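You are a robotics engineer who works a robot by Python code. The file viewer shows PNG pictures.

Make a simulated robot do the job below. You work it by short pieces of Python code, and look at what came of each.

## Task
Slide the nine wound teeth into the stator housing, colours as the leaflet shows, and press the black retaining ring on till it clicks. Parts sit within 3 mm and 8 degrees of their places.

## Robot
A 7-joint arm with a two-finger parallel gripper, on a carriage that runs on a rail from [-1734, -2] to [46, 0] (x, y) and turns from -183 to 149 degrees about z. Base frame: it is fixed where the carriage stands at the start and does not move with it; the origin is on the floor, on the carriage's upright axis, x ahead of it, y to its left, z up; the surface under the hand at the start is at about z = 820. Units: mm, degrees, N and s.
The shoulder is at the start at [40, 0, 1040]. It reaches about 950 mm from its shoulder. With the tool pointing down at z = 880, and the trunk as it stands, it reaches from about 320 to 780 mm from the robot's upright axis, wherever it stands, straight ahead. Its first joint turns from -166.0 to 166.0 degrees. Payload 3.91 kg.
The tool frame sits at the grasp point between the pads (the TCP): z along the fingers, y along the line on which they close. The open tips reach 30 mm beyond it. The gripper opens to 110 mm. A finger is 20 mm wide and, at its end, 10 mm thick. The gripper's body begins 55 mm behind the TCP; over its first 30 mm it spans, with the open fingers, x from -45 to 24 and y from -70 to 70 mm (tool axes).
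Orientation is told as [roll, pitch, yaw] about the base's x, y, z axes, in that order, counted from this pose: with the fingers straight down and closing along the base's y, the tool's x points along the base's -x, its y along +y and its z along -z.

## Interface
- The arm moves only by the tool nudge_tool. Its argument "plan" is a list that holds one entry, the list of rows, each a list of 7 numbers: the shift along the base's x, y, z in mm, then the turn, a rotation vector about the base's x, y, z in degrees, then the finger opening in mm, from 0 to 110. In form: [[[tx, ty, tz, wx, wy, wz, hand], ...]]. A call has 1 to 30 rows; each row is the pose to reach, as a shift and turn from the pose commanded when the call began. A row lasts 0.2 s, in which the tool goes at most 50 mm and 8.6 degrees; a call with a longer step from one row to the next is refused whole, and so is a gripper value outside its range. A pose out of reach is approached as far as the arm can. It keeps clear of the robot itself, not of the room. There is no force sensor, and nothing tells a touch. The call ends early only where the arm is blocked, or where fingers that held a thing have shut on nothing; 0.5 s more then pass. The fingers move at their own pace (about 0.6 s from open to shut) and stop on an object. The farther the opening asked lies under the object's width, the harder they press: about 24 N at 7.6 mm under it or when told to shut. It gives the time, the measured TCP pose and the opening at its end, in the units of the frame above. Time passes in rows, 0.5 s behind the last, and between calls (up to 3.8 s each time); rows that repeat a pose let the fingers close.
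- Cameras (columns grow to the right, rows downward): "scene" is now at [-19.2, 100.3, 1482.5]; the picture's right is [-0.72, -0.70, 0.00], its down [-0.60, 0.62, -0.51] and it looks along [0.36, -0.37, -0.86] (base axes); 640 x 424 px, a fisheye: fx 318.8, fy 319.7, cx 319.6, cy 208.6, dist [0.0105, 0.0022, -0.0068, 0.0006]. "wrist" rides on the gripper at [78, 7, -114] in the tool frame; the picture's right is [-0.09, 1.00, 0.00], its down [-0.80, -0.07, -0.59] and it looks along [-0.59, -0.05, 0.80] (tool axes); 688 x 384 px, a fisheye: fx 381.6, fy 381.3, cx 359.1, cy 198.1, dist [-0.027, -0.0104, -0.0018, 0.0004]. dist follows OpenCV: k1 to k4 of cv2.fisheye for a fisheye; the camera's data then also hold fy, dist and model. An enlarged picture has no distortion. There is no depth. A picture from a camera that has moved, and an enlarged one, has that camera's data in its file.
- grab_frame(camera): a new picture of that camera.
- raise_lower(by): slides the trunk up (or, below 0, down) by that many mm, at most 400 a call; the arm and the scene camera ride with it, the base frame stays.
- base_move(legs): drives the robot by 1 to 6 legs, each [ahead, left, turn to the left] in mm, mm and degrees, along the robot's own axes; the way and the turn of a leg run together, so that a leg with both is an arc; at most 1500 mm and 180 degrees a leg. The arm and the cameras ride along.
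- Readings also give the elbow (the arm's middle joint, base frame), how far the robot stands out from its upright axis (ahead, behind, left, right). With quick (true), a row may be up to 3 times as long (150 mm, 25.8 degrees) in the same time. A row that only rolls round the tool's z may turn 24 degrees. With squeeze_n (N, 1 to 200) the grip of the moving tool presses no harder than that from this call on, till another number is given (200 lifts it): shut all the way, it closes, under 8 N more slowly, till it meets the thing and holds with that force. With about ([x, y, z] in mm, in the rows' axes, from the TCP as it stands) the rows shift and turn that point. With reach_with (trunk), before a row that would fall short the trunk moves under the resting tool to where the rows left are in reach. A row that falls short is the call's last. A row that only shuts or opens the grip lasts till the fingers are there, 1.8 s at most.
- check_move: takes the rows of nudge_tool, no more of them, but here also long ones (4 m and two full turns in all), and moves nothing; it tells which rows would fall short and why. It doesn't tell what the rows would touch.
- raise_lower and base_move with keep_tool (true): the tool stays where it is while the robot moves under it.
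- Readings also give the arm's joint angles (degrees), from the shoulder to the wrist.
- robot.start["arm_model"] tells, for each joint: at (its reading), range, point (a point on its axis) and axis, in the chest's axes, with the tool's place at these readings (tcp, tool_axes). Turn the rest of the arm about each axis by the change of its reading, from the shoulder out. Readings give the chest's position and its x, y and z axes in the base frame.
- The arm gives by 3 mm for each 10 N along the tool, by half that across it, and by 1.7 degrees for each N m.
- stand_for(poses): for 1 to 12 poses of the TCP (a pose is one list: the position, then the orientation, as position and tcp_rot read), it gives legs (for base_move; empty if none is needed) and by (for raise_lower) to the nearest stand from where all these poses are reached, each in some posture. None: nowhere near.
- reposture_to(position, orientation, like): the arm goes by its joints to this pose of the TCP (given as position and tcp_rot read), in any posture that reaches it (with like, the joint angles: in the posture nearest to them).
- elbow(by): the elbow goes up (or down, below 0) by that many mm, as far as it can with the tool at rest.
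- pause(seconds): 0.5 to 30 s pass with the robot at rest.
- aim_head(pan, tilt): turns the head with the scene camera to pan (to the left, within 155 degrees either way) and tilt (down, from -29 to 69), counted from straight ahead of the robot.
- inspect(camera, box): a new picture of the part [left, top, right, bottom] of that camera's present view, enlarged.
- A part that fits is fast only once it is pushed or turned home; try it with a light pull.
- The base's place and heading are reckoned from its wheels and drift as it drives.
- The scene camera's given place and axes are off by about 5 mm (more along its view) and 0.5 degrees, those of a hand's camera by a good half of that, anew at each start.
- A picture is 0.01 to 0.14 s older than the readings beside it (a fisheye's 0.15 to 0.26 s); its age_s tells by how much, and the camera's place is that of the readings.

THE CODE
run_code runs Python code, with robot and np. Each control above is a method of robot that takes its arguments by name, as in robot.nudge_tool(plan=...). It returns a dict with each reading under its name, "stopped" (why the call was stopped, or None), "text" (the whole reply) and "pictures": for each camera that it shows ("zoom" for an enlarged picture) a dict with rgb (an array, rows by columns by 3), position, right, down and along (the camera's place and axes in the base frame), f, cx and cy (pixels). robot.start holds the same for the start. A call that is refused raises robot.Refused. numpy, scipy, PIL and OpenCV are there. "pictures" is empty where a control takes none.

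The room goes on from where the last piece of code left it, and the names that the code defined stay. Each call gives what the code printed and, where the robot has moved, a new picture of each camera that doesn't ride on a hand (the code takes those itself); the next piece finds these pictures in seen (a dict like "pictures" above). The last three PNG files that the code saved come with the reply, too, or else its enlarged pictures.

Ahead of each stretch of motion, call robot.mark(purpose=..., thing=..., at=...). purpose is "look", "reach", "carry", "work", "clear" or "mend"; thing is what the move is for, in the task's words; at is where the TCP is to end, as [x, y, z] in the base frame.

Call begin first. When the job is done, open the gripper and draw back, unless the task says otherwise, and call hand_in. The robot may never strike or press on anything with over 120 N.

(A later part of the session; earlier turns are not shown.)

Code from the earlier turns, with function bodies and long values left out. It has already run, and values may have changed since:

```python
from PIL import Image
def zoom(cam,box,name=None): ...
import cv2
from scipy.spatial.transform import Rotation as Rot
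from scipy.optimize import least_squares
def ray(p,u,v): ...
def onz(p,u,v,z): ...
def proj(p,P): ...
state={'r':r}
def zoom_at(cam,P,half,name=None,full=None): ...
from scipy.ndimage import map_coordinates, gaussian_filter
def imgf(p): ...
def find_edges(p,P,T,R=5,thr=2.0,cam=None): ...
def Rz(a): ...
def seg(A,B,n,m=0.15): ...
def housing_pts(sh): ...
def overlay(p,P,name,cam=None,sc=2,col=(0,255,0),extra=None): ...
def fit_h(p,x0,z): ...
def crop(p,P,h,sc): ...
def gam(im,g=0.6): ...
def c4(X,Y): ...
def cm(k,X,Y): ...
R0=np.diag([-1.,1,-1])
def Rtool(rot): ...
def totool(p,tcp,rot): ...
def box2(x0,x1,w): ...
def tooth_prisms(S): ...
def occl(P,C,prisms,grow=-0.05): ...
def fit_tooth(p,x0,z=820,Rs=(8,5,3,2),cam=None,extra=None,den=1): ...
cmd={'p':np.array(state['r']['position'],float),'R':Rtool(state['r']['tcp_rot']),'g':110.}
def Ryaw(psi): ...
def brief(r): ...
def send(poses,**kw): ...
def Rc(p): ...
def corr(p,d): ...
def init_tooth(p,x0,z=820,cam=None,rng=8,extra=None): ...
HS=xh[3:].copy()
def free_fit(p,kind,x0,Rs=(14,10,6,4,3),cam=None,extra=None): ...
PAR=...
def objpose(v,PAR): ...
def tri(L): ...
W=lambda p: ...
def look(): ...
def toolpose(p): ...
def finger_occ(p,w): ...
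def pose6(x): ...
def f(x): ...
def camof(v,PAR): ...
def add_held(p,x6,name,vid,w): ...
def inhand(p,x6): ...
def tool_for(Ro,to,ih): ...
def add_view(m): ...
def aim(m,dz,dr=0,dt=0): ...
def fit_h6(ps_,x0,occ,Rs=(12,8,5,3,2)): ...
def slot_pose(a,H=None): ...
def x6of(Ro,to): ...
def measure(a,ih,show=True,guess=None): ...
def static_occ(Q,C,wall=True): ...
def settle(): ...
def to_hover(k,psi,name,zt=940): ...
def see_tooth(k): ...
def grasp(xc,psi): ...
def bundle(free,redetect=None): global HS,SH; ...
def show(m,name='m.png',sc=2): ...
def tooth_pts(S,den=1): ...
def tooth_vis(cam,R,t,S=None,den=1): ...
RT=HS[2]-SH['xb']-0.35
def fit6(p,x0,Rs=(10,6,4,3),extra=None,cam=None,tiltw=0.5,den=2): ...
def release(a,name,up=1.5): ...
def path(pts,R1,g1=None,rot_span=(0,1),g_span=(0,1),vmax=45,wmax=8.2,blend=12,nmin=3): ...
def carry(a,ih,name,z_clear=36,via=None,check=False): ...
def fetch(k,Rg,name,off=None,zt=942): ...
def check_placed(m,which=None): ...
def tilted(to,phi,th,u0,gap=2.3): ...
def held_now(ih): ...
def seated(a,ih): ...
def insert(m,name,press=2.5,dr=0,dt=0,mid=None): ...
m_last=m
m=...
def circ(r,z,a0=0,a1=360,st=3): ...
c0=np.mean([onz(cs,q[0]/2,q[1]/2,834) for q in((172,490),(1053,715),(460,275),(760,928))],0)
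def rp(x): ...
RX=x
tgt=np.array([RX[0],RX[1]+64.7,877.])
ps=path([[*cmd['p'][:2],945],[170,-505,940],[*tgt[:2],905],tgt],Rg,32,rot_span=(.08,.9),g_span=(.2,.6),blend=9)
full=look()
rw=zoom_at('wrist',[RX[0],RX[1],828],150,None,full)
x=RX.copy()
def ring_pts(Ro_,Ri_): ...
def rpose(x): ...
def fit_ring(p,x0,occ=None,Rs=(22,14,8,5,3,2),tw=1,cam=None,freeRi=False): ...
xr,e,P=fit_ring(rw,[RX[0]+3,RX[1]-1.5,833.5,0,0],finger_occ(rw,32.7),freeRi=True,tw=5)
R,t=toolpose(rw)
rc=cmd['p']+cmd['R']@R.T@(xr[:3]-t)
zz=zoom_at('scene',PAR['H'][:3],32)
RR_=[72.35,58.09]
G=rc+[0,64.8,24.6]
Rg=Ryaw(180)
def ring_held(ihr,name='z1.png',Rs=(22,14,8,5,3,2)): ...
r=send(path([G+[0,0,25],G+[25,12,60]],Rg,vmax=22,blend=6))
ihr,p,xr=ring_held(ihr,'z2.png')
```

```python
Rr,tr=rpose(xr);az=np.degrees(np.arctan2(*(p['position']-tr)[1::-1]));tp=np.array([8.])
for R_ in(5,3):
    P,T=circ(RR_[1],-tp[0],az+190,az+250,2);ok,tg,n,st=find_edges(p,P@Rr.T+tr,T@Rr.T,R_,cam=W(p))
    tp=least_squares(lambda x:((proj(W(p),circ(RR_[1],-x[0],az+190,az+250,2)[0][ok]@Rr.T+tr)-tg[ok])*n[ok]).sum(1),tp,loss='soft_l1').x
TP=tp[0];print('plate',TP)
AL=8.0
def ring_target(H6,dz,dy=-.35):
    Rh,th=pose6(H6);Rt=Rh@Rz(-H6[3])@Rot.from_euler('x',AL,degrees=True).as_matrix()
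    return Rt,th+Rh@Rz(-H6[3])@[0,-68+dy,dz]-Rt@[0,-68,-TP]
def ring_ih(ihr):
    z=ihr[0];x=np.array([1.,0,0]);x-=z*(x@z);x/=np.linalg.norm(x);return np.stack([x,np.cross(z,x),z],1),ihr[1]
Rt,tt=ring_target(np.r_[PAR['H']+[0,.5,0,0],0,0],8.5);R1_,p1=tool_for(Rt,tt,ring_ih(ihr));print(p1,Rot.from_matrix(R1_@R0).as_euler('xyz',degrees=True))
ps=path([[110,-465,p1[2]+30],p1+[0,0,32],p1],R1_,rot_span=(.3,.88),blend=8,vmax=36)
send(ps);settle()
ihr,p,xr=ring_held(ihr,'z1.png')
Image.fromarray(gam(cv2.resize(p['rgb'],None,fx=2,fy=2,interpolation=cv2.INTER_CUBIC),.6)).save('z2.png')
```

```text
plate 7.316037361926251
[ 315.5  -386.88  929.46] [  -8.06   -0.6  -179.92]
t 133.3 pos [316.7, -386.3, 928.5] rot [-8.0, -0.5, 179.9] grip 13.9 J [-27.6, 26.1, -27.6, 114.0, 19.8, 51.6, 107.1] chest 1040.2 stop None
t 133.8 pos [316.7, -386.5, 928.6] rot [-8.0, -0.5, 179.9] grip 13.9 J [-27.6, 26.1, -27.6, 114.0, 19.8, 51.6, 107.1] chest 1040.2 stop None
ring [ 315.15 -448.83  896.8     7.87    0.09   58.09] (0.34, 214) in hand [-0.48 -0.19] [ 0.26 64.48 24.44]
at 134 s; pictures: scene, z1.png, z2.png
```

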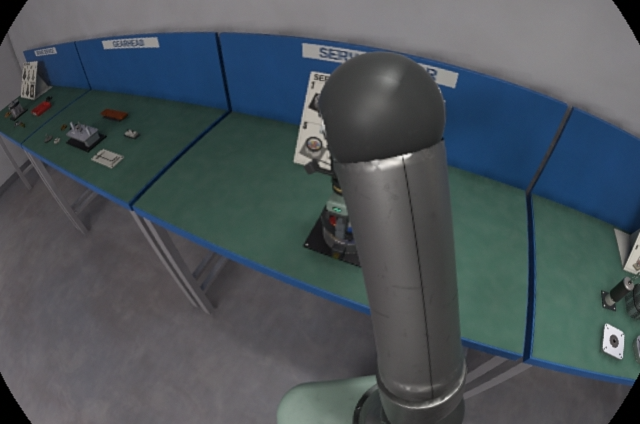

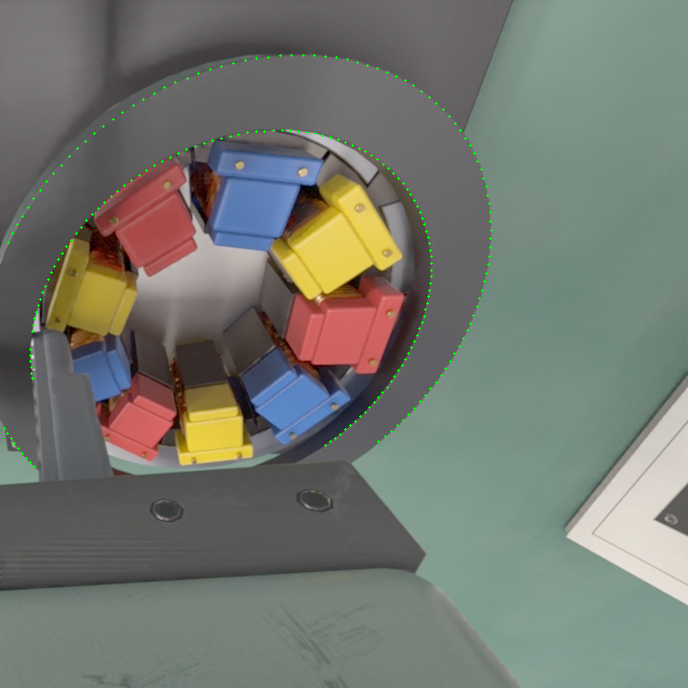

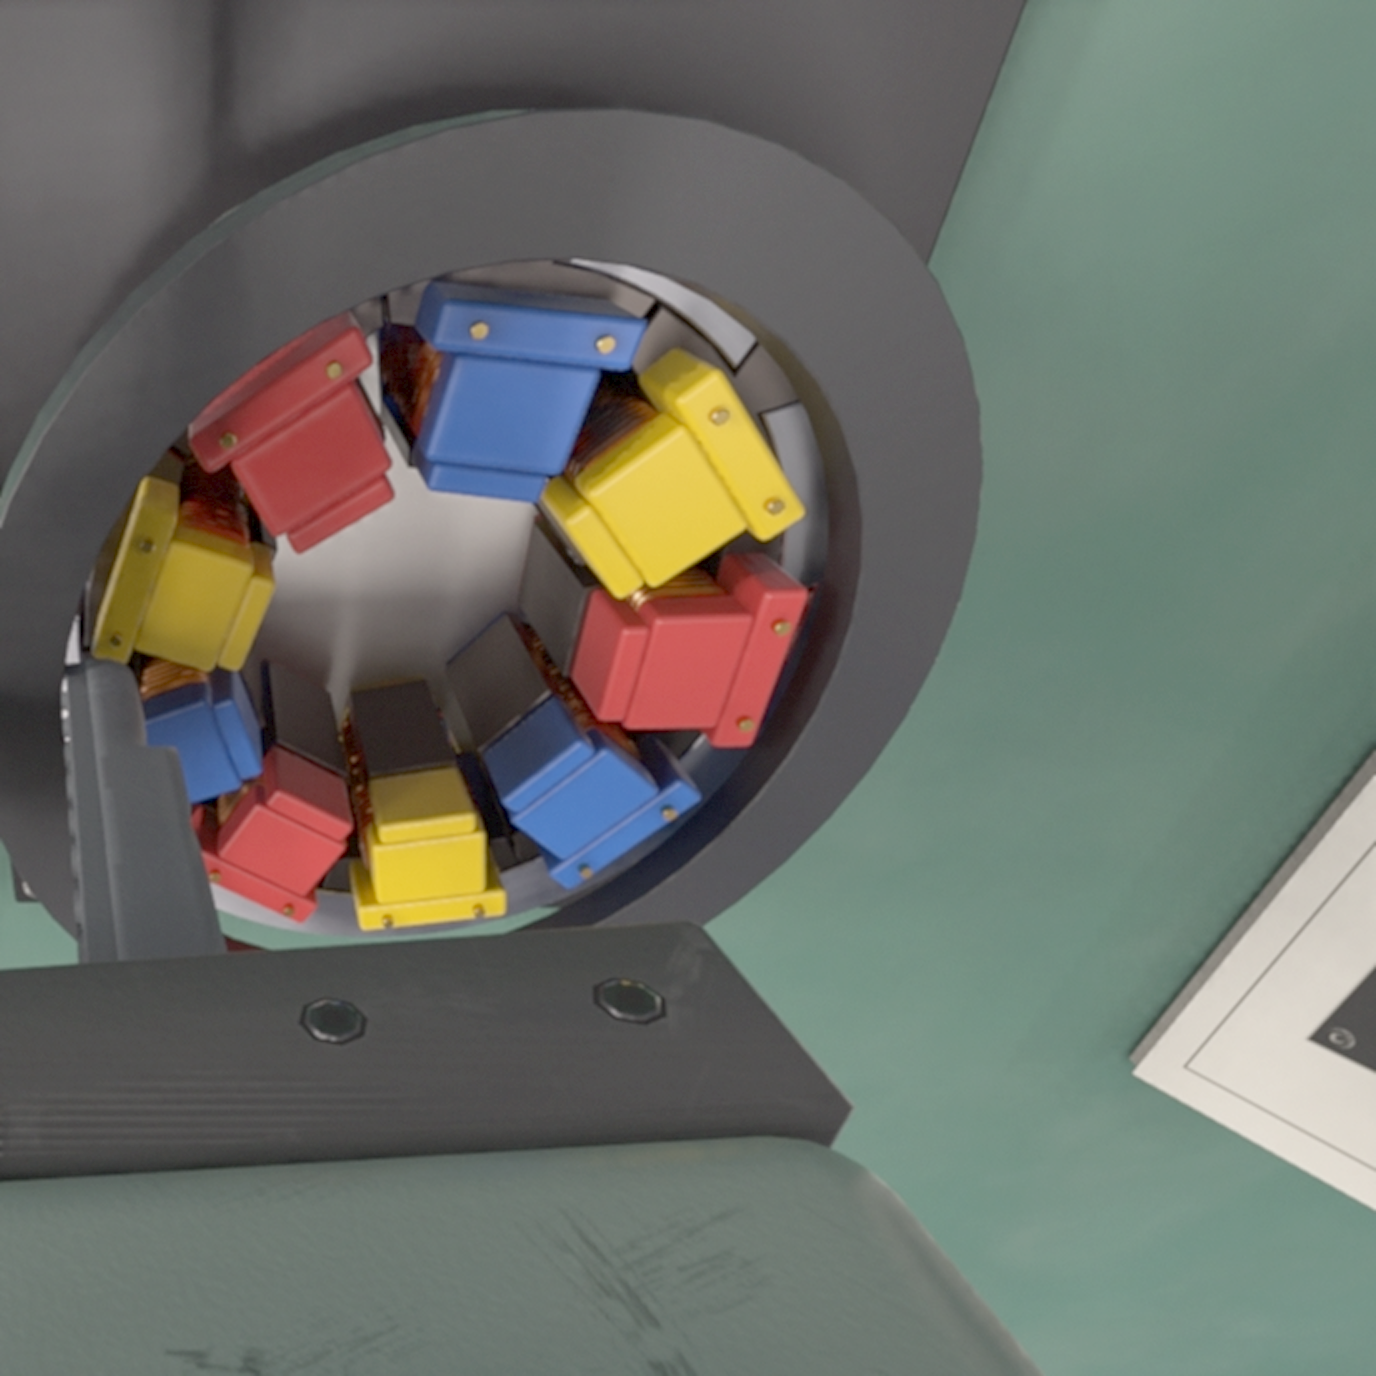

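```python
A_=[(1020,137),(1098,144),(1181,184),(1233,238),(938,161),(888,207),(864,273),(866,336),(895,403),(937,450),(992,492),(1046,509)]
B_=[(994,155),(1089,161),(1192,208),(1257,271),(895,184),(838,237),(812,316),(821,386),(860,459),(912,509),(1293,349),(1298,417),(1276,484),(1237,529)]
C_=[(478,329),(605,343),(719,415),(775,505),(782,627),(746,724),(670,814),(586,874),(480,912),(388,922),(288,911),(213,877),(115,640),(145,545),(228,440),(334,370)]
S_=[(503,366),(589,346),(698,352),(786,379),(865,432),(914,496),(938,580),(925,652),(877,726),(802,773),(694,798),(594,794),(487,754),(412,699),(357,622),(343,549),(365,469),(415,411)]
h2=lambda L:[((u+.5)/2-.5,(v+.5)/2-.5) for u,v in L]
csz=corr(zz,PAR['cs']);Hs_,_,e=free_fit(zz,'h',PAR['H'],Rs=(10,6,4,2),cam=csz,extra=lambda Q:static_occ(Q,csz['position'],False));print(Hs_,e)
PIN0=np.array([Rz(270+40*k)@[RT+9,s*8,17.4] for k in range(9) for s in(-1,1)])
views=[(W(m_last['ph']),m_last['H'],[(u-688,v) for u,v in A_],1),(W(m['ph']),m['H'],[(u-688,v) for u,v in B_],1),(csz,np.r_[Hs_,0,0],h2(S_),1),(W(p),None,h2(C_),1)]
def match(cam,H6,L,PIN):
    R,t=pose6(H6);uv=proj(cam,PIN@R.T+t);return [int(np.argmin(np.linalg.norm(uv-q,axis=1))) for q in L]
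H0=np.r_[PAR['H'],0,0];ids=[match(c,H0 if h is None else h,L,PIN0) for c,h,L,w in views]
def f(x):
    PIN=np.c_[x[7:].reshape(18,2),np.full(18,x[6])];res=[]
    for (c,h,L,w),I in zip(views,ids):
        R,t=pose6(x[:6] if h is None else h);res.append(w*(proj(c,PIN[I]@R.T+t)-L).ravel())
    return np.concatenate(res+[x[4:6]*4])
s=least_squares(f,np.r_[H0,17.4,PIN0[:,:2].ravel()]);Hn=s.x[:6];PIN=np.c_[s.x[7:].reshape(18,2),np.full(18,s.x[6])]
print(Hn,s.x[6],np.std(s.fun),PIN.mean(0))
Rt,tt=ring_target(Hn,0);print('ring centre - target',xr[:3]-tt,'tilt',xr[3:5],Rot.from_matrix(Rt).as_rotvec(degrees=True))
Rh,th=pose6(Hn);Rr,tr=rpose(xr);print('pivot',Rh.T@(tr+Rr@[0,-68,-TP]-th))
R,t=toolpose(p);print('inner tip back edge',Rh.T@(t+R@[0,17,30]-th))
Image.fromarray(gam(overlay(p,housing_pts(HS)[0]@Rh.T+th,None,cam=W(p)),.6)).save('z1.png')
```

```text
[ 249.   -211.46 1161.16   58.57] 0.9012927507226559
[ 326.28 -439.86  902.27    0.85    1.5     2.93] 17.54715455068985 31.860911477945056 [ 2.51 -0.4  17.55]
ring centre - target [-11.99  -6.5  -22.09] tilt [7.87 0.09] [ 9.5   2.92 -0.2 ]
pivot [-11.19 -75.72 -20.59]
inner tip back edge [-10.55  38.85  -5.89]
at 134 s; pictures: z1.png
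```

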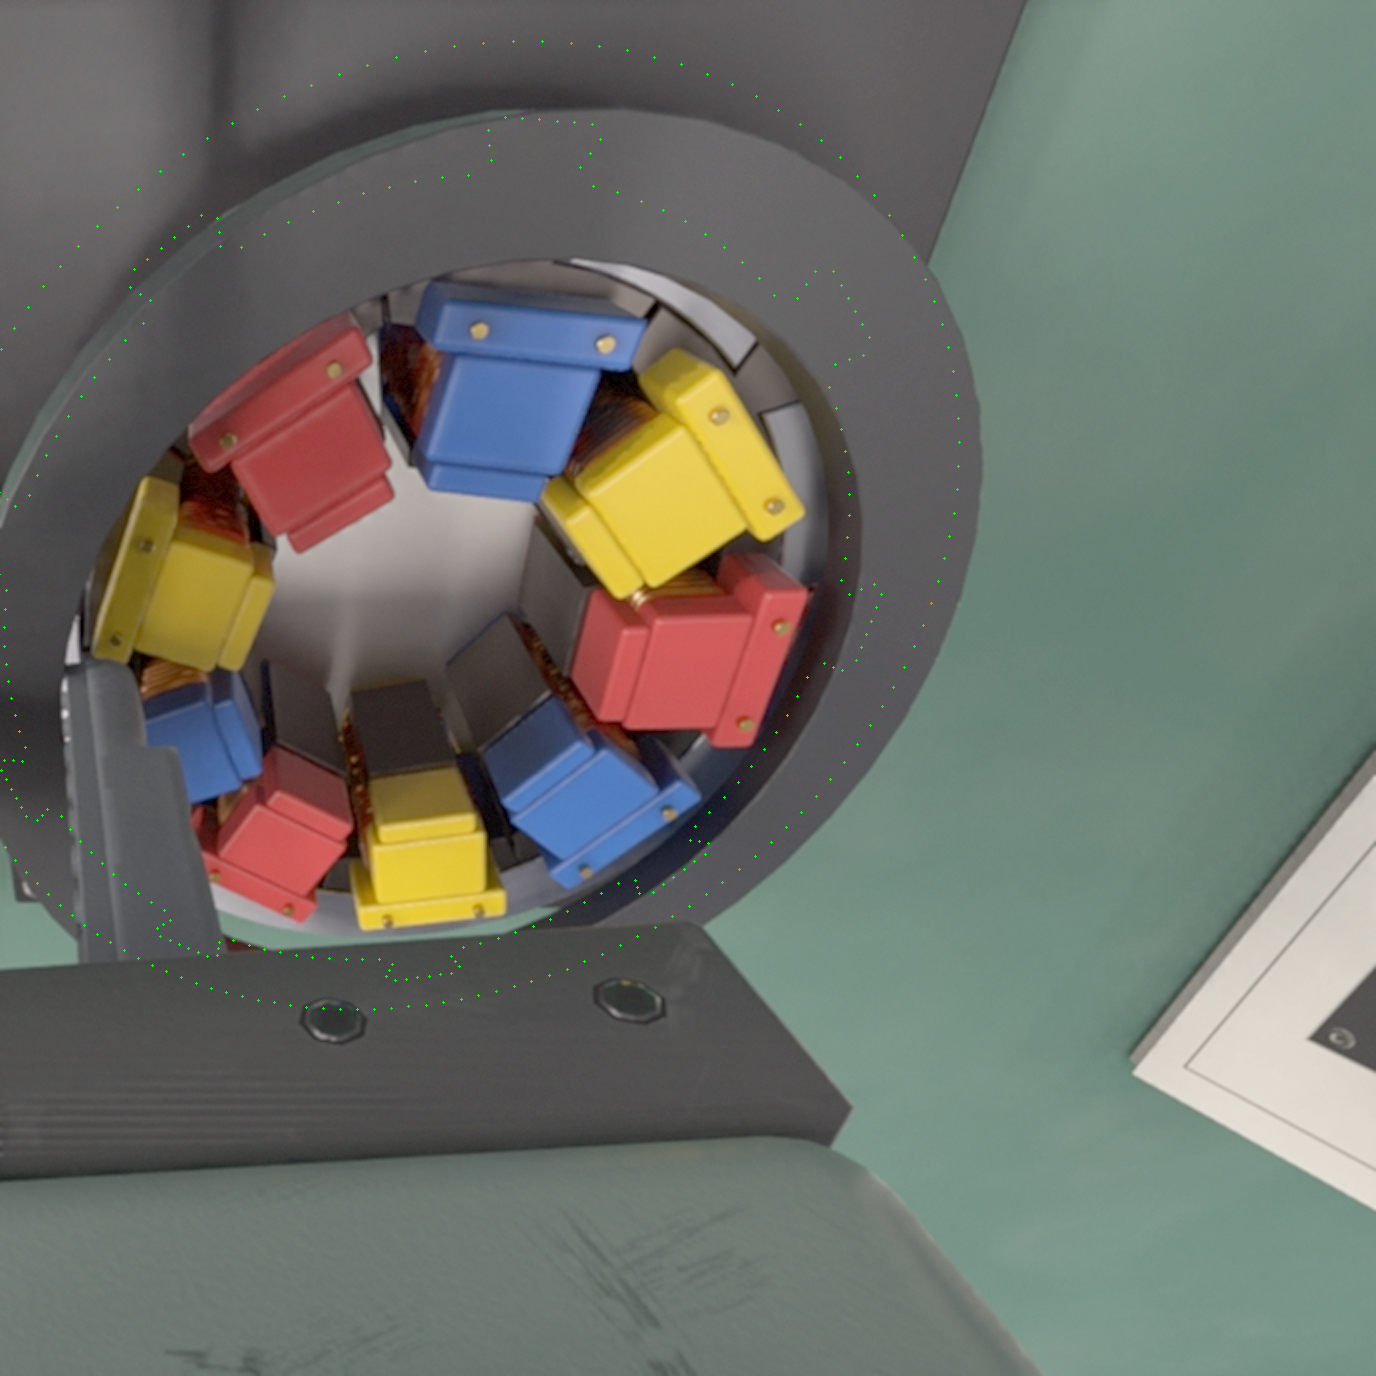

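```python
c_=np.mean([onz(csz,*q,871.2+17.4) for q in h2(S_)],0);xs_=np.array([c_[0],c_[1],0.]);print(c_)
P0,T_=housing_pts(HS);vis=~static_occ(P0+PAR['H'][:3],csz['position'],False)
for R_ in(4,3,2):
    ok,tg,n,st=find_edges(zz,P0@Rz(xs_[2]).T+[*xs_[:2],871.2],T_,R_,cam=csz);ok&=vis
    s=least_squares(lambda x:((proj(csz,P0[ok]@Rz(x[2]).T+[*x[:2],871.2])-tg[ok])*n[ok]).sum(1),xs_,loss='soft_l1',f_scale=.5);xs_=s.x
print(xs_,np.median(abs(s.fun)))
views[2]=(csz,np.r_[xs_[:2],871.2,xs_[2],0,0],h2(S_),1)
ids=[match(c,H0 if h is None else h,L,PIN0) for c,h,L,w in views]
s=least_squares(f,np.r_[H0,17.4,PIN0[:,:2].ravel()]);Hn=s.x[:6];PIN=np.c_[s.x[7:].reshape(18,2),np.full(18,s.x[6])]
print(Hn,s.x[6],np.std(s.fun),PIN.mean(0))
Rt,tt=ring_target(Hn,0);print('ring centre - target',xr[:3]-tt,'tilt',xr[3:5],Rot.from_matrix(Rt).as_rotvec(degrees=True))
Rh,th=pose6(Hn);Rr,tr=rpose(xr);print('pivot',Rh.T@(tr+Rr@[0,-68,-TP]-th))
R,t=toolpose(p);print('inner tip back edge',Rh.T@(t+R@[0,17,30]-th))
Image.fromarray(gam(overlay(p,housing_pts(HS)[0]@Rh.T+th,None,cam=W(p)),.6)).save('z1.png')
```

```text
[ 314.28 -445.94  888.6 ]
[ 314.22 -445.47   -0.  ] 0.14343568232403187
[ 315.09 -447.14  872.01    0.18   -0.11    0.09] 18.006524142458225 0.4950137484469838 [-0.03 -0.06 18.01]
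ring centre - target [0.03 0.31 8.08] tilt [7.87 0.09] [ 7.89  0.09 -0.01]
pivot [ -0.19 -68.06   8.1 ]
inner tip back edge [-0.09 46.05 26.04]
at 134 s; pictures: z1.png
```

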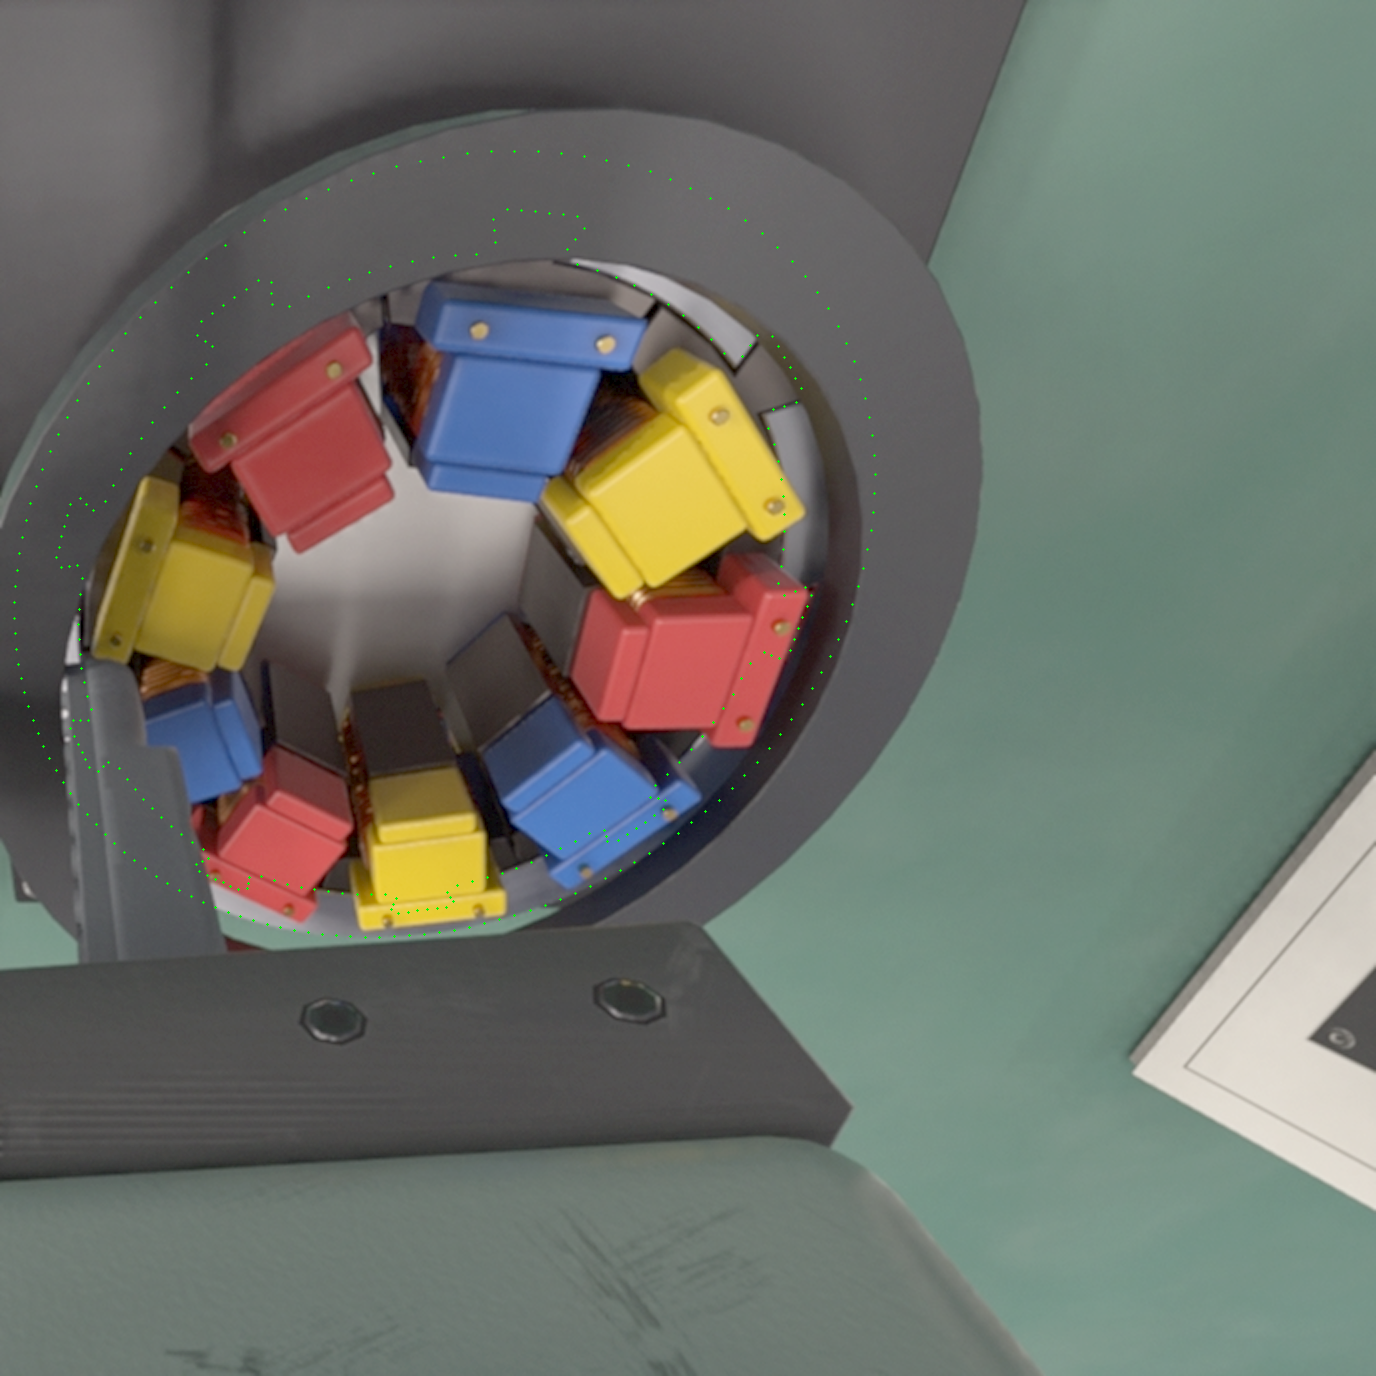

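```python
ref=dict(p=p,H=Hn.copy(),I=ids[3])
def track_pins(p,H0,ref,rad=14):
    cam=W(p);c0=W(ref['p']);Rr_,tr_=pose6(ref['H']);x=np.array(H0,float)
    g=np.arange(-2.6,2.61,.2);GX,GY=np.meshgrid(g,g)
    for it,sr in enumerate((3.0,1.0)):
        g2=np.arange(-2.6-sr,2.61+sr,.2);HX,HY=np.meshgrid(g2,g2);R,t=pose6(x);O=[];I=[]
        def patch(pp,cam,R,t,X,Y,c):
            uv=proj(cam,(np.stack([X.ravel(),Y.ravel(),0*X.ravel()],1)+c)@R.T+t)
            return np.stack([map_coordinates(imgf(pp)[...,k],[uv[:,1],uv[:,0]],order=1).reshape(X.shape) for k in range(3)],-1).astype(np.float32)
        for i in ref['I']:
            M=cv2.matchTemplate(patch(p,cam,R,t,HX,HY,PIN[i]),patch(ref['p'],c0,Rr_,tr_,GX,GY,PIN[i]),cv2.TM_CCOEFF_NORMED)
            M=cv2.resize(M,None,fx=5,fy=5,interpolation=cv2.INTER_CUBIC);v,u=np.unravel_index(M.argmax(),M.shape)
            if M.max()>.6: O.append(proj(cam,R@(PIN[i]+[(u-2)*.04-sr,(v-2)*.04-sr,0])+t)[0]);I.append(i)
        def f(x):
            R,t=pose6(x);return np.r_[(proj(cam,PIN[I]@R.T+t)-O).ravel(),x[4:]*3]
        s=least_squares(f,x,loss='soft_l1',f_scale=.6);x=s.x
    print('housing',x,len(I),round(float(np.median(abs(s.fun))),2));return x
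r=send(path([cmd['p']+[0,-.3,-7.8]],cmd['R'],vmax=3));settle()
ihr2,p,xr=ring_held(ihr,'z1.png',Rs=(10,6,4,3,2))
Hn=track_pins(p,H0,ref)
Rt,tt=ring_target(Hn,0);print('ring centre - target',xr[:3]-tt,'tilt',xr[3:5]-Hn[4:])
Rh,th=pose6(Hn);Rr,tr=rpose(xr);print('pivot',Rh.T@(tr+Rr@[0,-68,-TP]-th))
```

```text
t 135.0 pos [316.4, -388.8, 920.5] rot [-8.0, -0.5, 179.9] grip 13.9 J [-27.3, 26.9, -27.3, 114.3, 20.4, 50.6, 106.5] chest 1040.2 stop None
t 135.5 pos [316.4, -388.7, 920.7] rot [-8.0, -0.5, 179.9] grip 13.9 J [-27.2, 26.9, -27.3, 114.3, 20.4, 50.7, 106.5] chest 1040.2 stop None
ring [ 315.97 -450.29  888.54    7.79    0.13   58.09] (0.39, 214) in hand [-0.41 -0.11] [ 0.25 64.58 24.37]
housing [ 316.58 -448.12  870.83    0.09   -0.46   -0.11] 12 0.25
ring centre - target [-0.58 -0.27  0.98] tilt [8.25 0.24]
pivot [ -0.74 -68.56   0.69]
at 136 s; pictures: scene, z1.png
```

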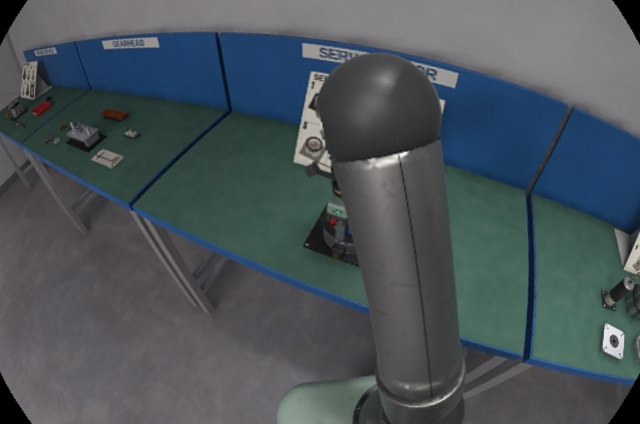

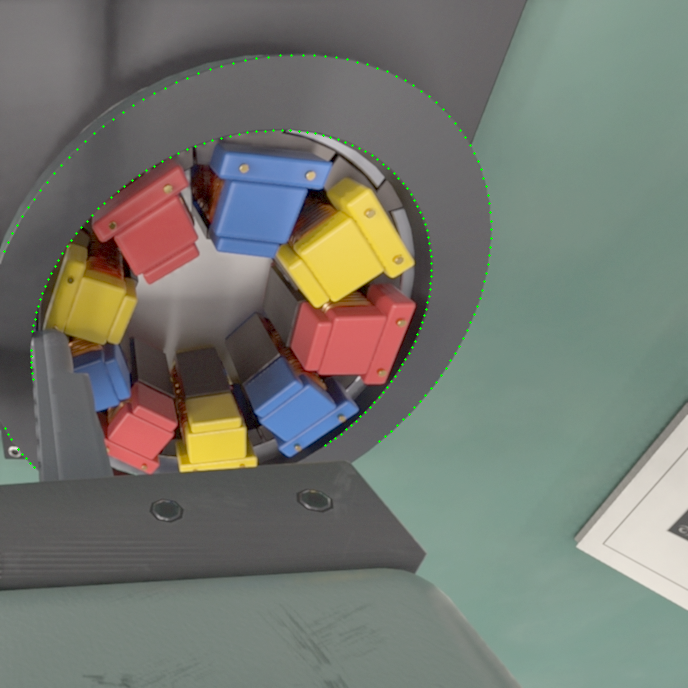

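```python
q=cmd['p']+[.5,.35,-.8]
r=send([(q,cmd['R'],0)])
robot.mark(purpose='clear',thing='black retaining ring',at=list(map(float,q)))
r=send([(q,cmd['R'],22)]);settle()
def ring_on(name='z1.png',Hn=None,half=160):
    full=look();p=zoom_at('wrist',PAR['H'][:3]+[0,0,10],half,None,full)
    if Hn is None: Hn=track_pins(p,H0,ref)
    Rh,th=pose6(Hn);fo=finger_occ(p,state['r']['grip_width']);C=W(p)['position']
    xr,e,P=fit_ring(p,np.r_[th+[0,0,8.5],Hn[4:]],lambda Q:fo(Q)|static_occ(Q,C,False),tw=.05,Rs=(18,12,8,5,3,2))
    print('ring top centre in housing',Rh.T@(xr[:3]-th),'tilt',xr[3:5]-Hn[4:],e)
    Image.fromarray(gam(overlay(p,P,None,cam=W(p),extra=[(PIN@Rh.T+th,(255,0,255))]),.6)).save(name);return p,Hn,xr
p,Hn,xr=ring_on()
```

```text
t 136.0 pos [316.7, -385.8, 922.0] rot [-7.9, -0.5, 179.9] grip 13.9 J [-27.4, 26.9, -27.3, 114.3, 20.4, 50.6, 106.7] chest 1040.2 stop None
t 136.6 pos [317.6, -386.7, 920.7] rot [-7.9, -0.5, 179.9] grip 21.8 J [-27.4, 27.0, -27.3, 114.3, 20.4, 50.4, 106.6] chest 1040.2 stop None
t 137.1 pos [317.5, -386.7, 920.7] rot [-8.0, -0.5, 179.9] grip 21.8 J [-27.3, 27.0, -27.2, 114.3, 20.4, 50.5, 106.6] chest 1040.2 stop None
housing [ 315.19 -447.22  871.93    0.16   -0.03   -0.  ] 10 0.16
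ring top centre in housing [-0.27  0.47  9.6 ] tilt [ 0.03 -0.52] (0.38, 235)
at 137 s; pictures: scene, z1.png
```

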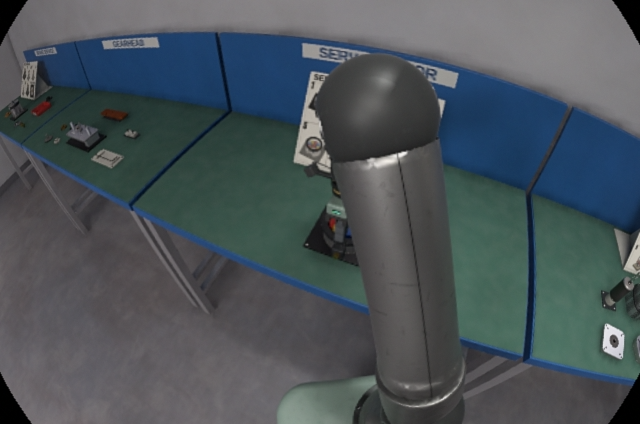

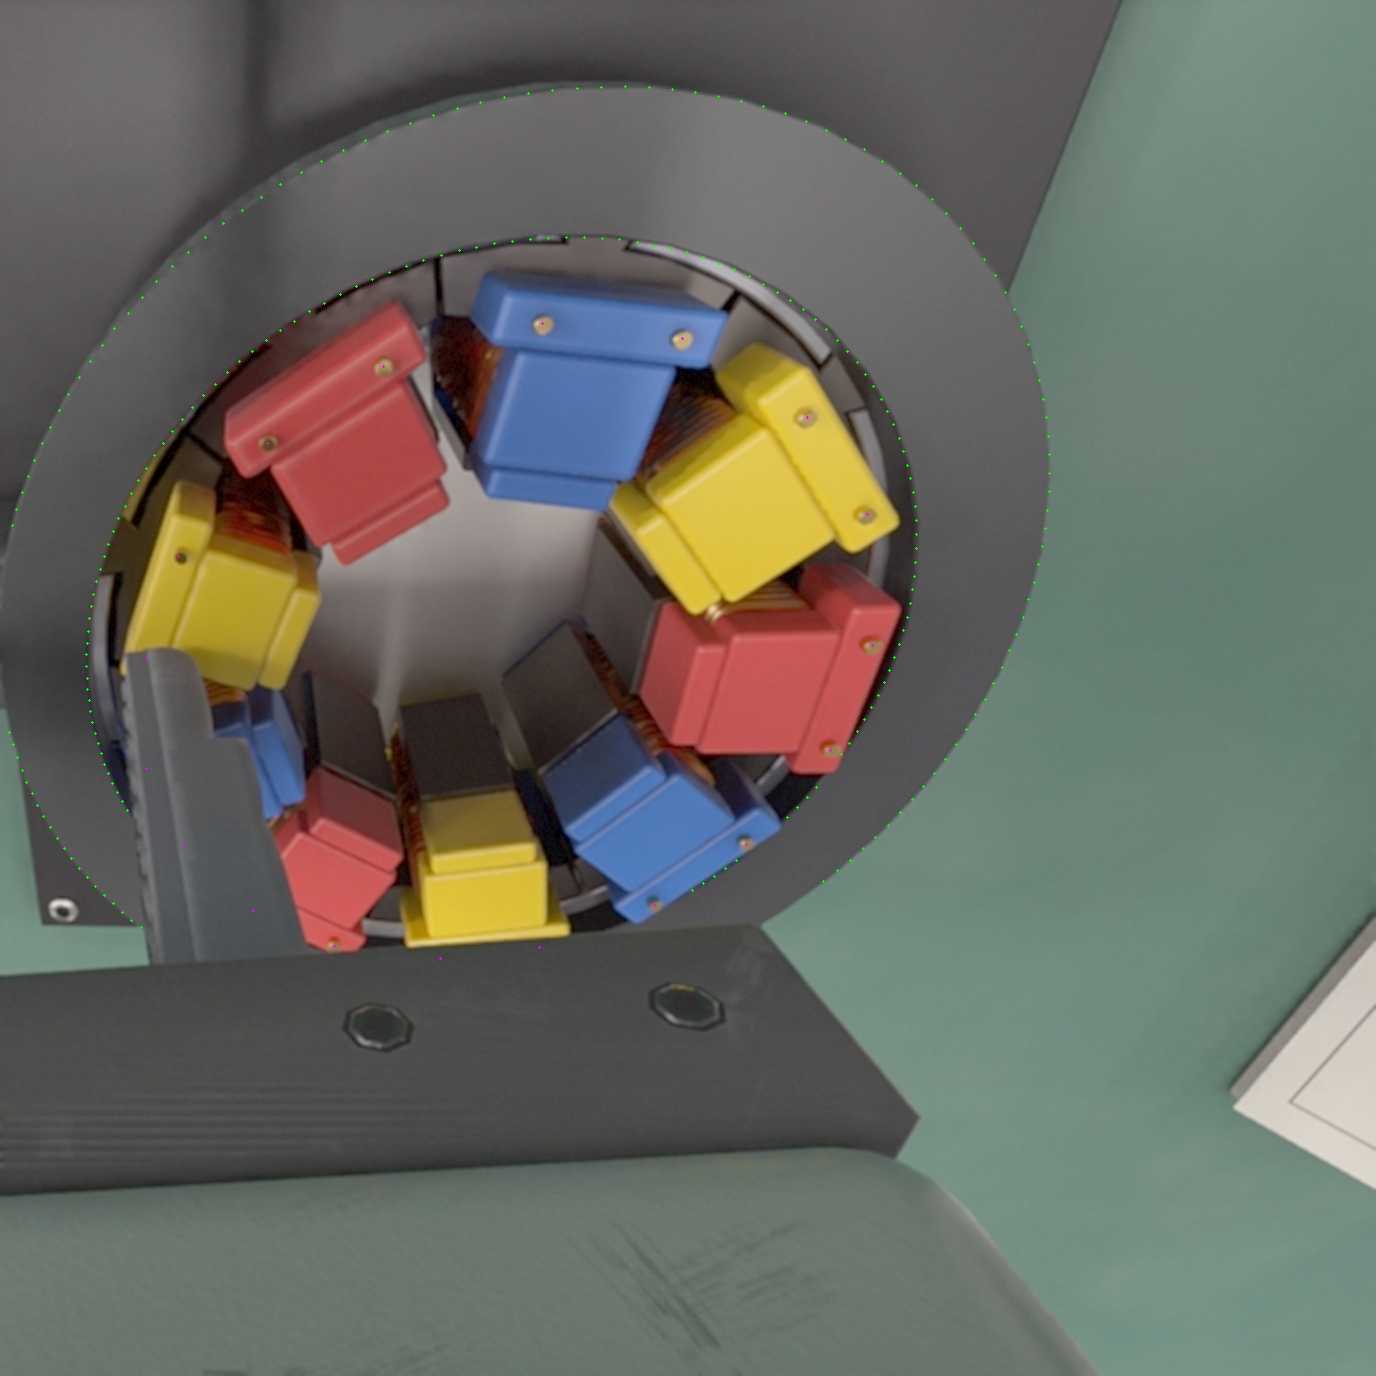

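```python
R,t=toolpose(p);Hc=cmd['p']+cmd['R']@R.T@(Hn[:3]-t);print(Hc)
tgt=Hc+[0,.5,30+19.5]
robot.mark(purpose='reach',thing='black retaining ring',at=list(map(float,Hc+[0,.5,39.6])))
send(path([cmd['p']+[0,-4,12],tgt+[0,6,12],tgt],Ryaw(180),110,rot_span=(.1,.8),g_span=(.08,.6),blend=5));settle()
p,Hn,xr=ring_on(half=175)
R,t=toolpose(p);Rh,th=pose6(Hn);print('tips in housing',[Rh.T@(t+R@[0,y,30]-th) for y in(-55,55)])
```

```text
[ 315.68 -445.3   871.67]
t 138.8 pos [317.0, -443.8, 922.8] rot [-0.2, 0.2, 180.0] grip 110.2 J [-25.4, 29.6, -28.5, 109.5, 19.5, 45.7, 105.3] chest 1040.2 stop None
t 139.3 pos [317.0, -443.9, 922.7] rot [-0.1, 0.3, 180.0] grip 110.2 J [-25.4, 29.6, -28.5, 109.5, 19.5, 45.7, 105.2] chest 1040.2 stop None
housing [ 316.67 -447.32  872.51    0.32   -0.04   -0.24] 12 0.4
ring top centre in housing [-0.68  0.64  9.01] tilt [-0.03 -0.65] (0.4, 216)
tips in housing [array([ 0.38, 56.27, 20.96]), array([ -0.33, -53.73,  20.61])]
at 139 s; pictures: scene, z1.png
```

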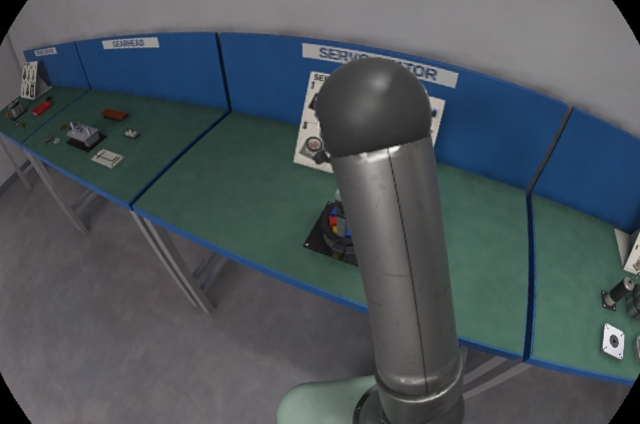

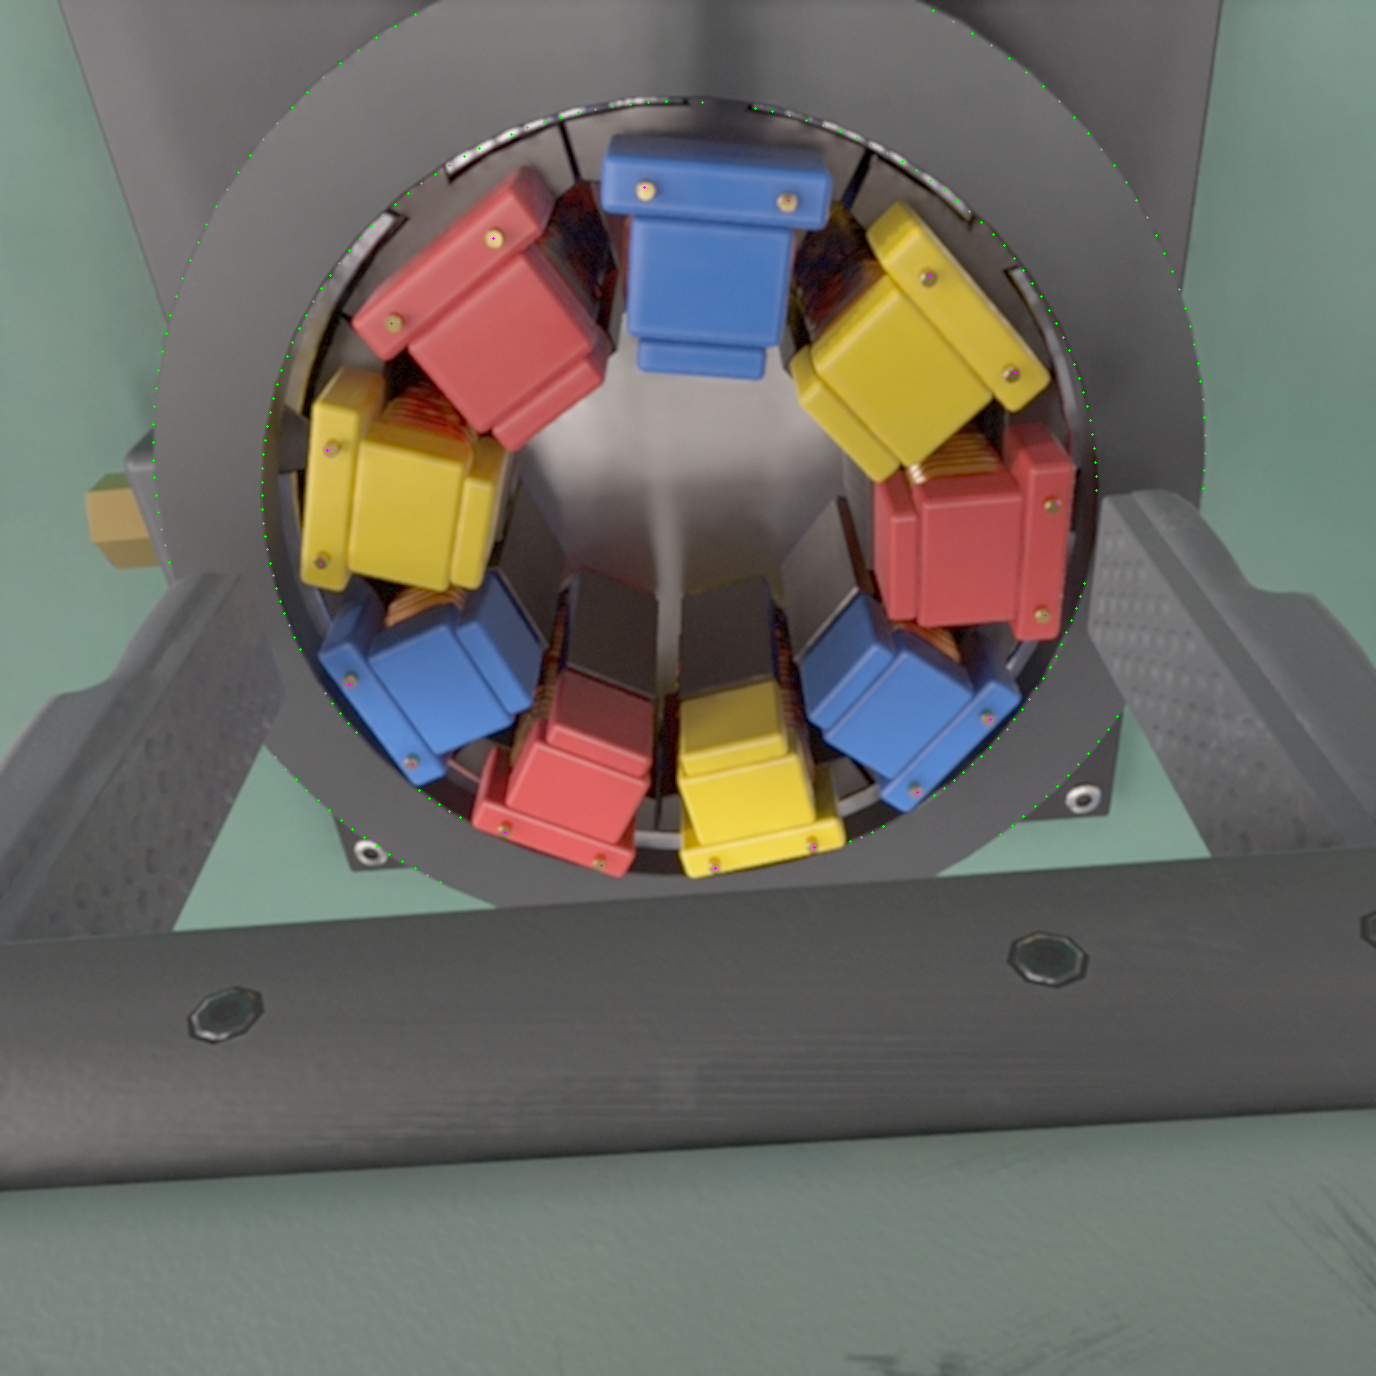

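```python
D_=h2([(646,190),(787,202),(929,278),(1011,374),(1052,506),(1042,615),(988,718),(916,791),(813,846),(715,867),(601,863),(505,830),(413,763),(351,681),(322,563),(332,449),(394,323),(494,239)])
I=match(W(p),Hn,D_,PIN)
def f(x):
    R,t=pose6(x);return np.r_[(proj(W(p),PIN[I]@R.T+t)-D_).ravel(),x[4:]*3]
s=least_squares(f,Hn);Hn=s.x;print(Hn,np.std(s.fun));ref0=ref;ref=dict(p=p,H=Hn.copy(),I=list(range(18)))
Rh,th=pose6(Hn);print('before: ring',Rh.T@(xr[:3]-th),xr[3:5]-Hn[4:]);tip=Rh.T@(t+R@[0,0,30]-th);print(tip);p_before=p;hover=cmd['p'].copy()
touch=cmd['p']+[-tip[0],.55-tip[1],9.4-tip[2]]
robot.mark(purpose='work',thing='black retaining ring',at=list(map(float,touch-[0,0,2])))
r=send([(touch+[0,0,z],cmd['R'],110) for z in(9,5,1.5,-1,-3.5,-6,-8.5,-11,-12.5)]);settle()
print('give',np.array(state['r']['position'])-cmd['p'])
p,Hn,xr=ring_on(half=175)
R,t=toolpose(p);Rh,th=pose6(Hn);print('tips in housing',[Rh.T@(t+R@[0,y,30]-th) for y in(-55,55)])
```

```text
[ 316.1  -447.29  871.38    0.22   -0.15    0.03] 0.34252640034876125
before: ring [-0.15  0.59 10.13] [ 0.07 -0.92]
[ 0.49  1.2  21.91]
t 141.2 pos [316.0, -444.6, 909.0] rot [0.0, 0.1, 180.0] grip 110.2 J [-24.7, 31.2, -27.8, 109.6, 20.4, 44.1, 104.4] chest 1040.4 stop None
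t 141.7 pos [316.0, -444.6, 909.0] rot [0.0, 0.1, 180.0] grip 110.2 J [-24.7, 31.2, -27.8, 109.6, 20.4, 44.1, 104.4] chest 1040.2 stop None
give [ 0.82  0.84 12.84]
housing [ 316.04 -447.17  870.93    0.11   -0.16    0.14] 15 0.21
ring top centre in housing [-0.2   0.26  9.03] tilt [-0.08 -1.02] (0.4, 169)
tips in housing [array([ 0.02, 55.33,  9.33]), array([ -0.45, -54.67,   9.14])]
at 142 s; pictures: scene, z1.png
```

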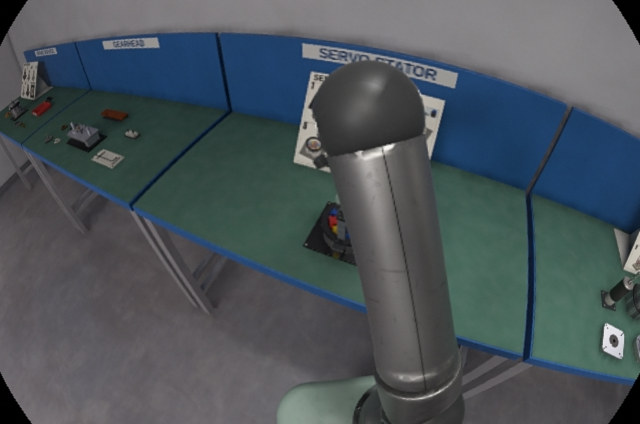

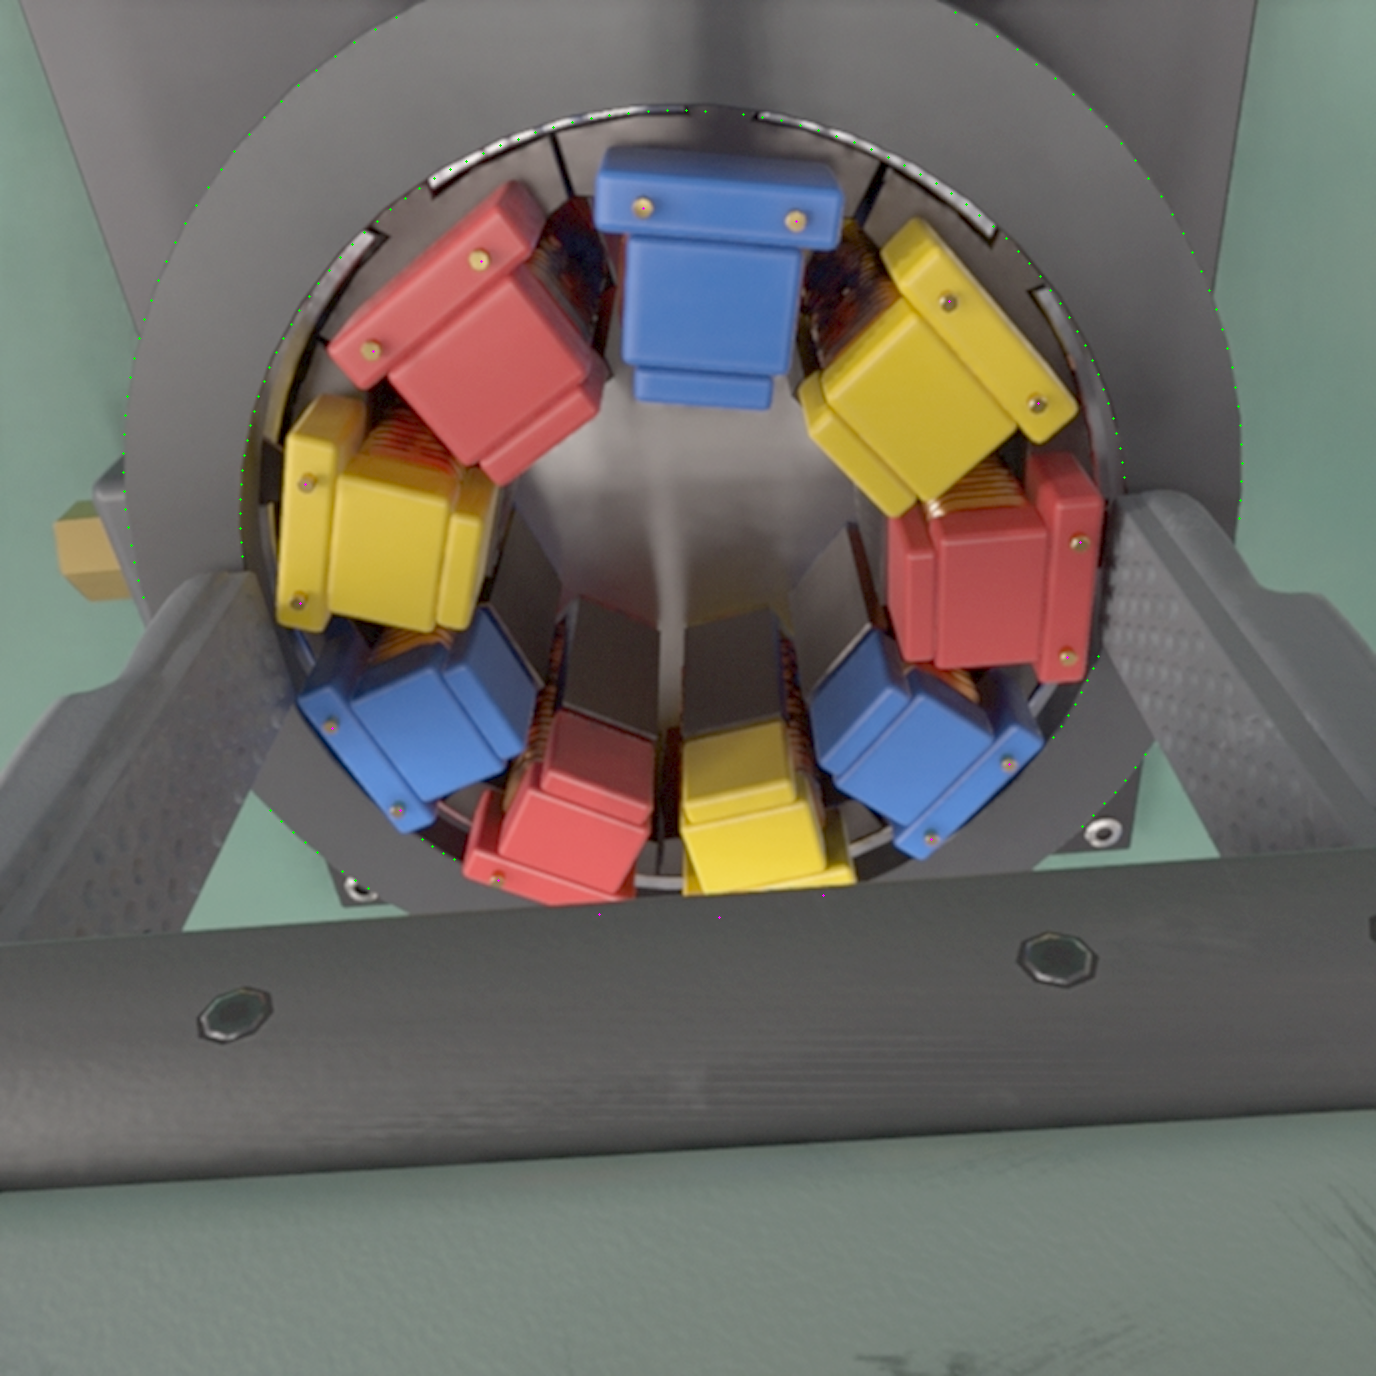

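```python
def joint(Hn,angs,name='z1.png',half=30):
    Rh,th=pose6(Hn);ims=[];out=[]
    for a in angs:
        z=zoom_at('wrist',th+Rh@Rz(a)@[57.5,0,3],half,None,state['full']);out.append(z)
        P=lambda r,h:circ(r,h,a-14,a+14,2)[0]@Rh.T+th
        im=overlay(z,P(HS[1],0),None,cam=W(z),sc=1,extra=[(P(RR_[1],0),(255,0,255)),(P(RR_[1],8),(255,255,0))]);ims.append(gam(im,.5))
    Image.fromarray(np.vstack([np.hstack(ims[i:i+2]) for i in range(0,len(ims),2)])).save(name);return out
J=joint(Hn,[170,210,250,330])
```

```text
at 142 s; pictures: z1.png
```

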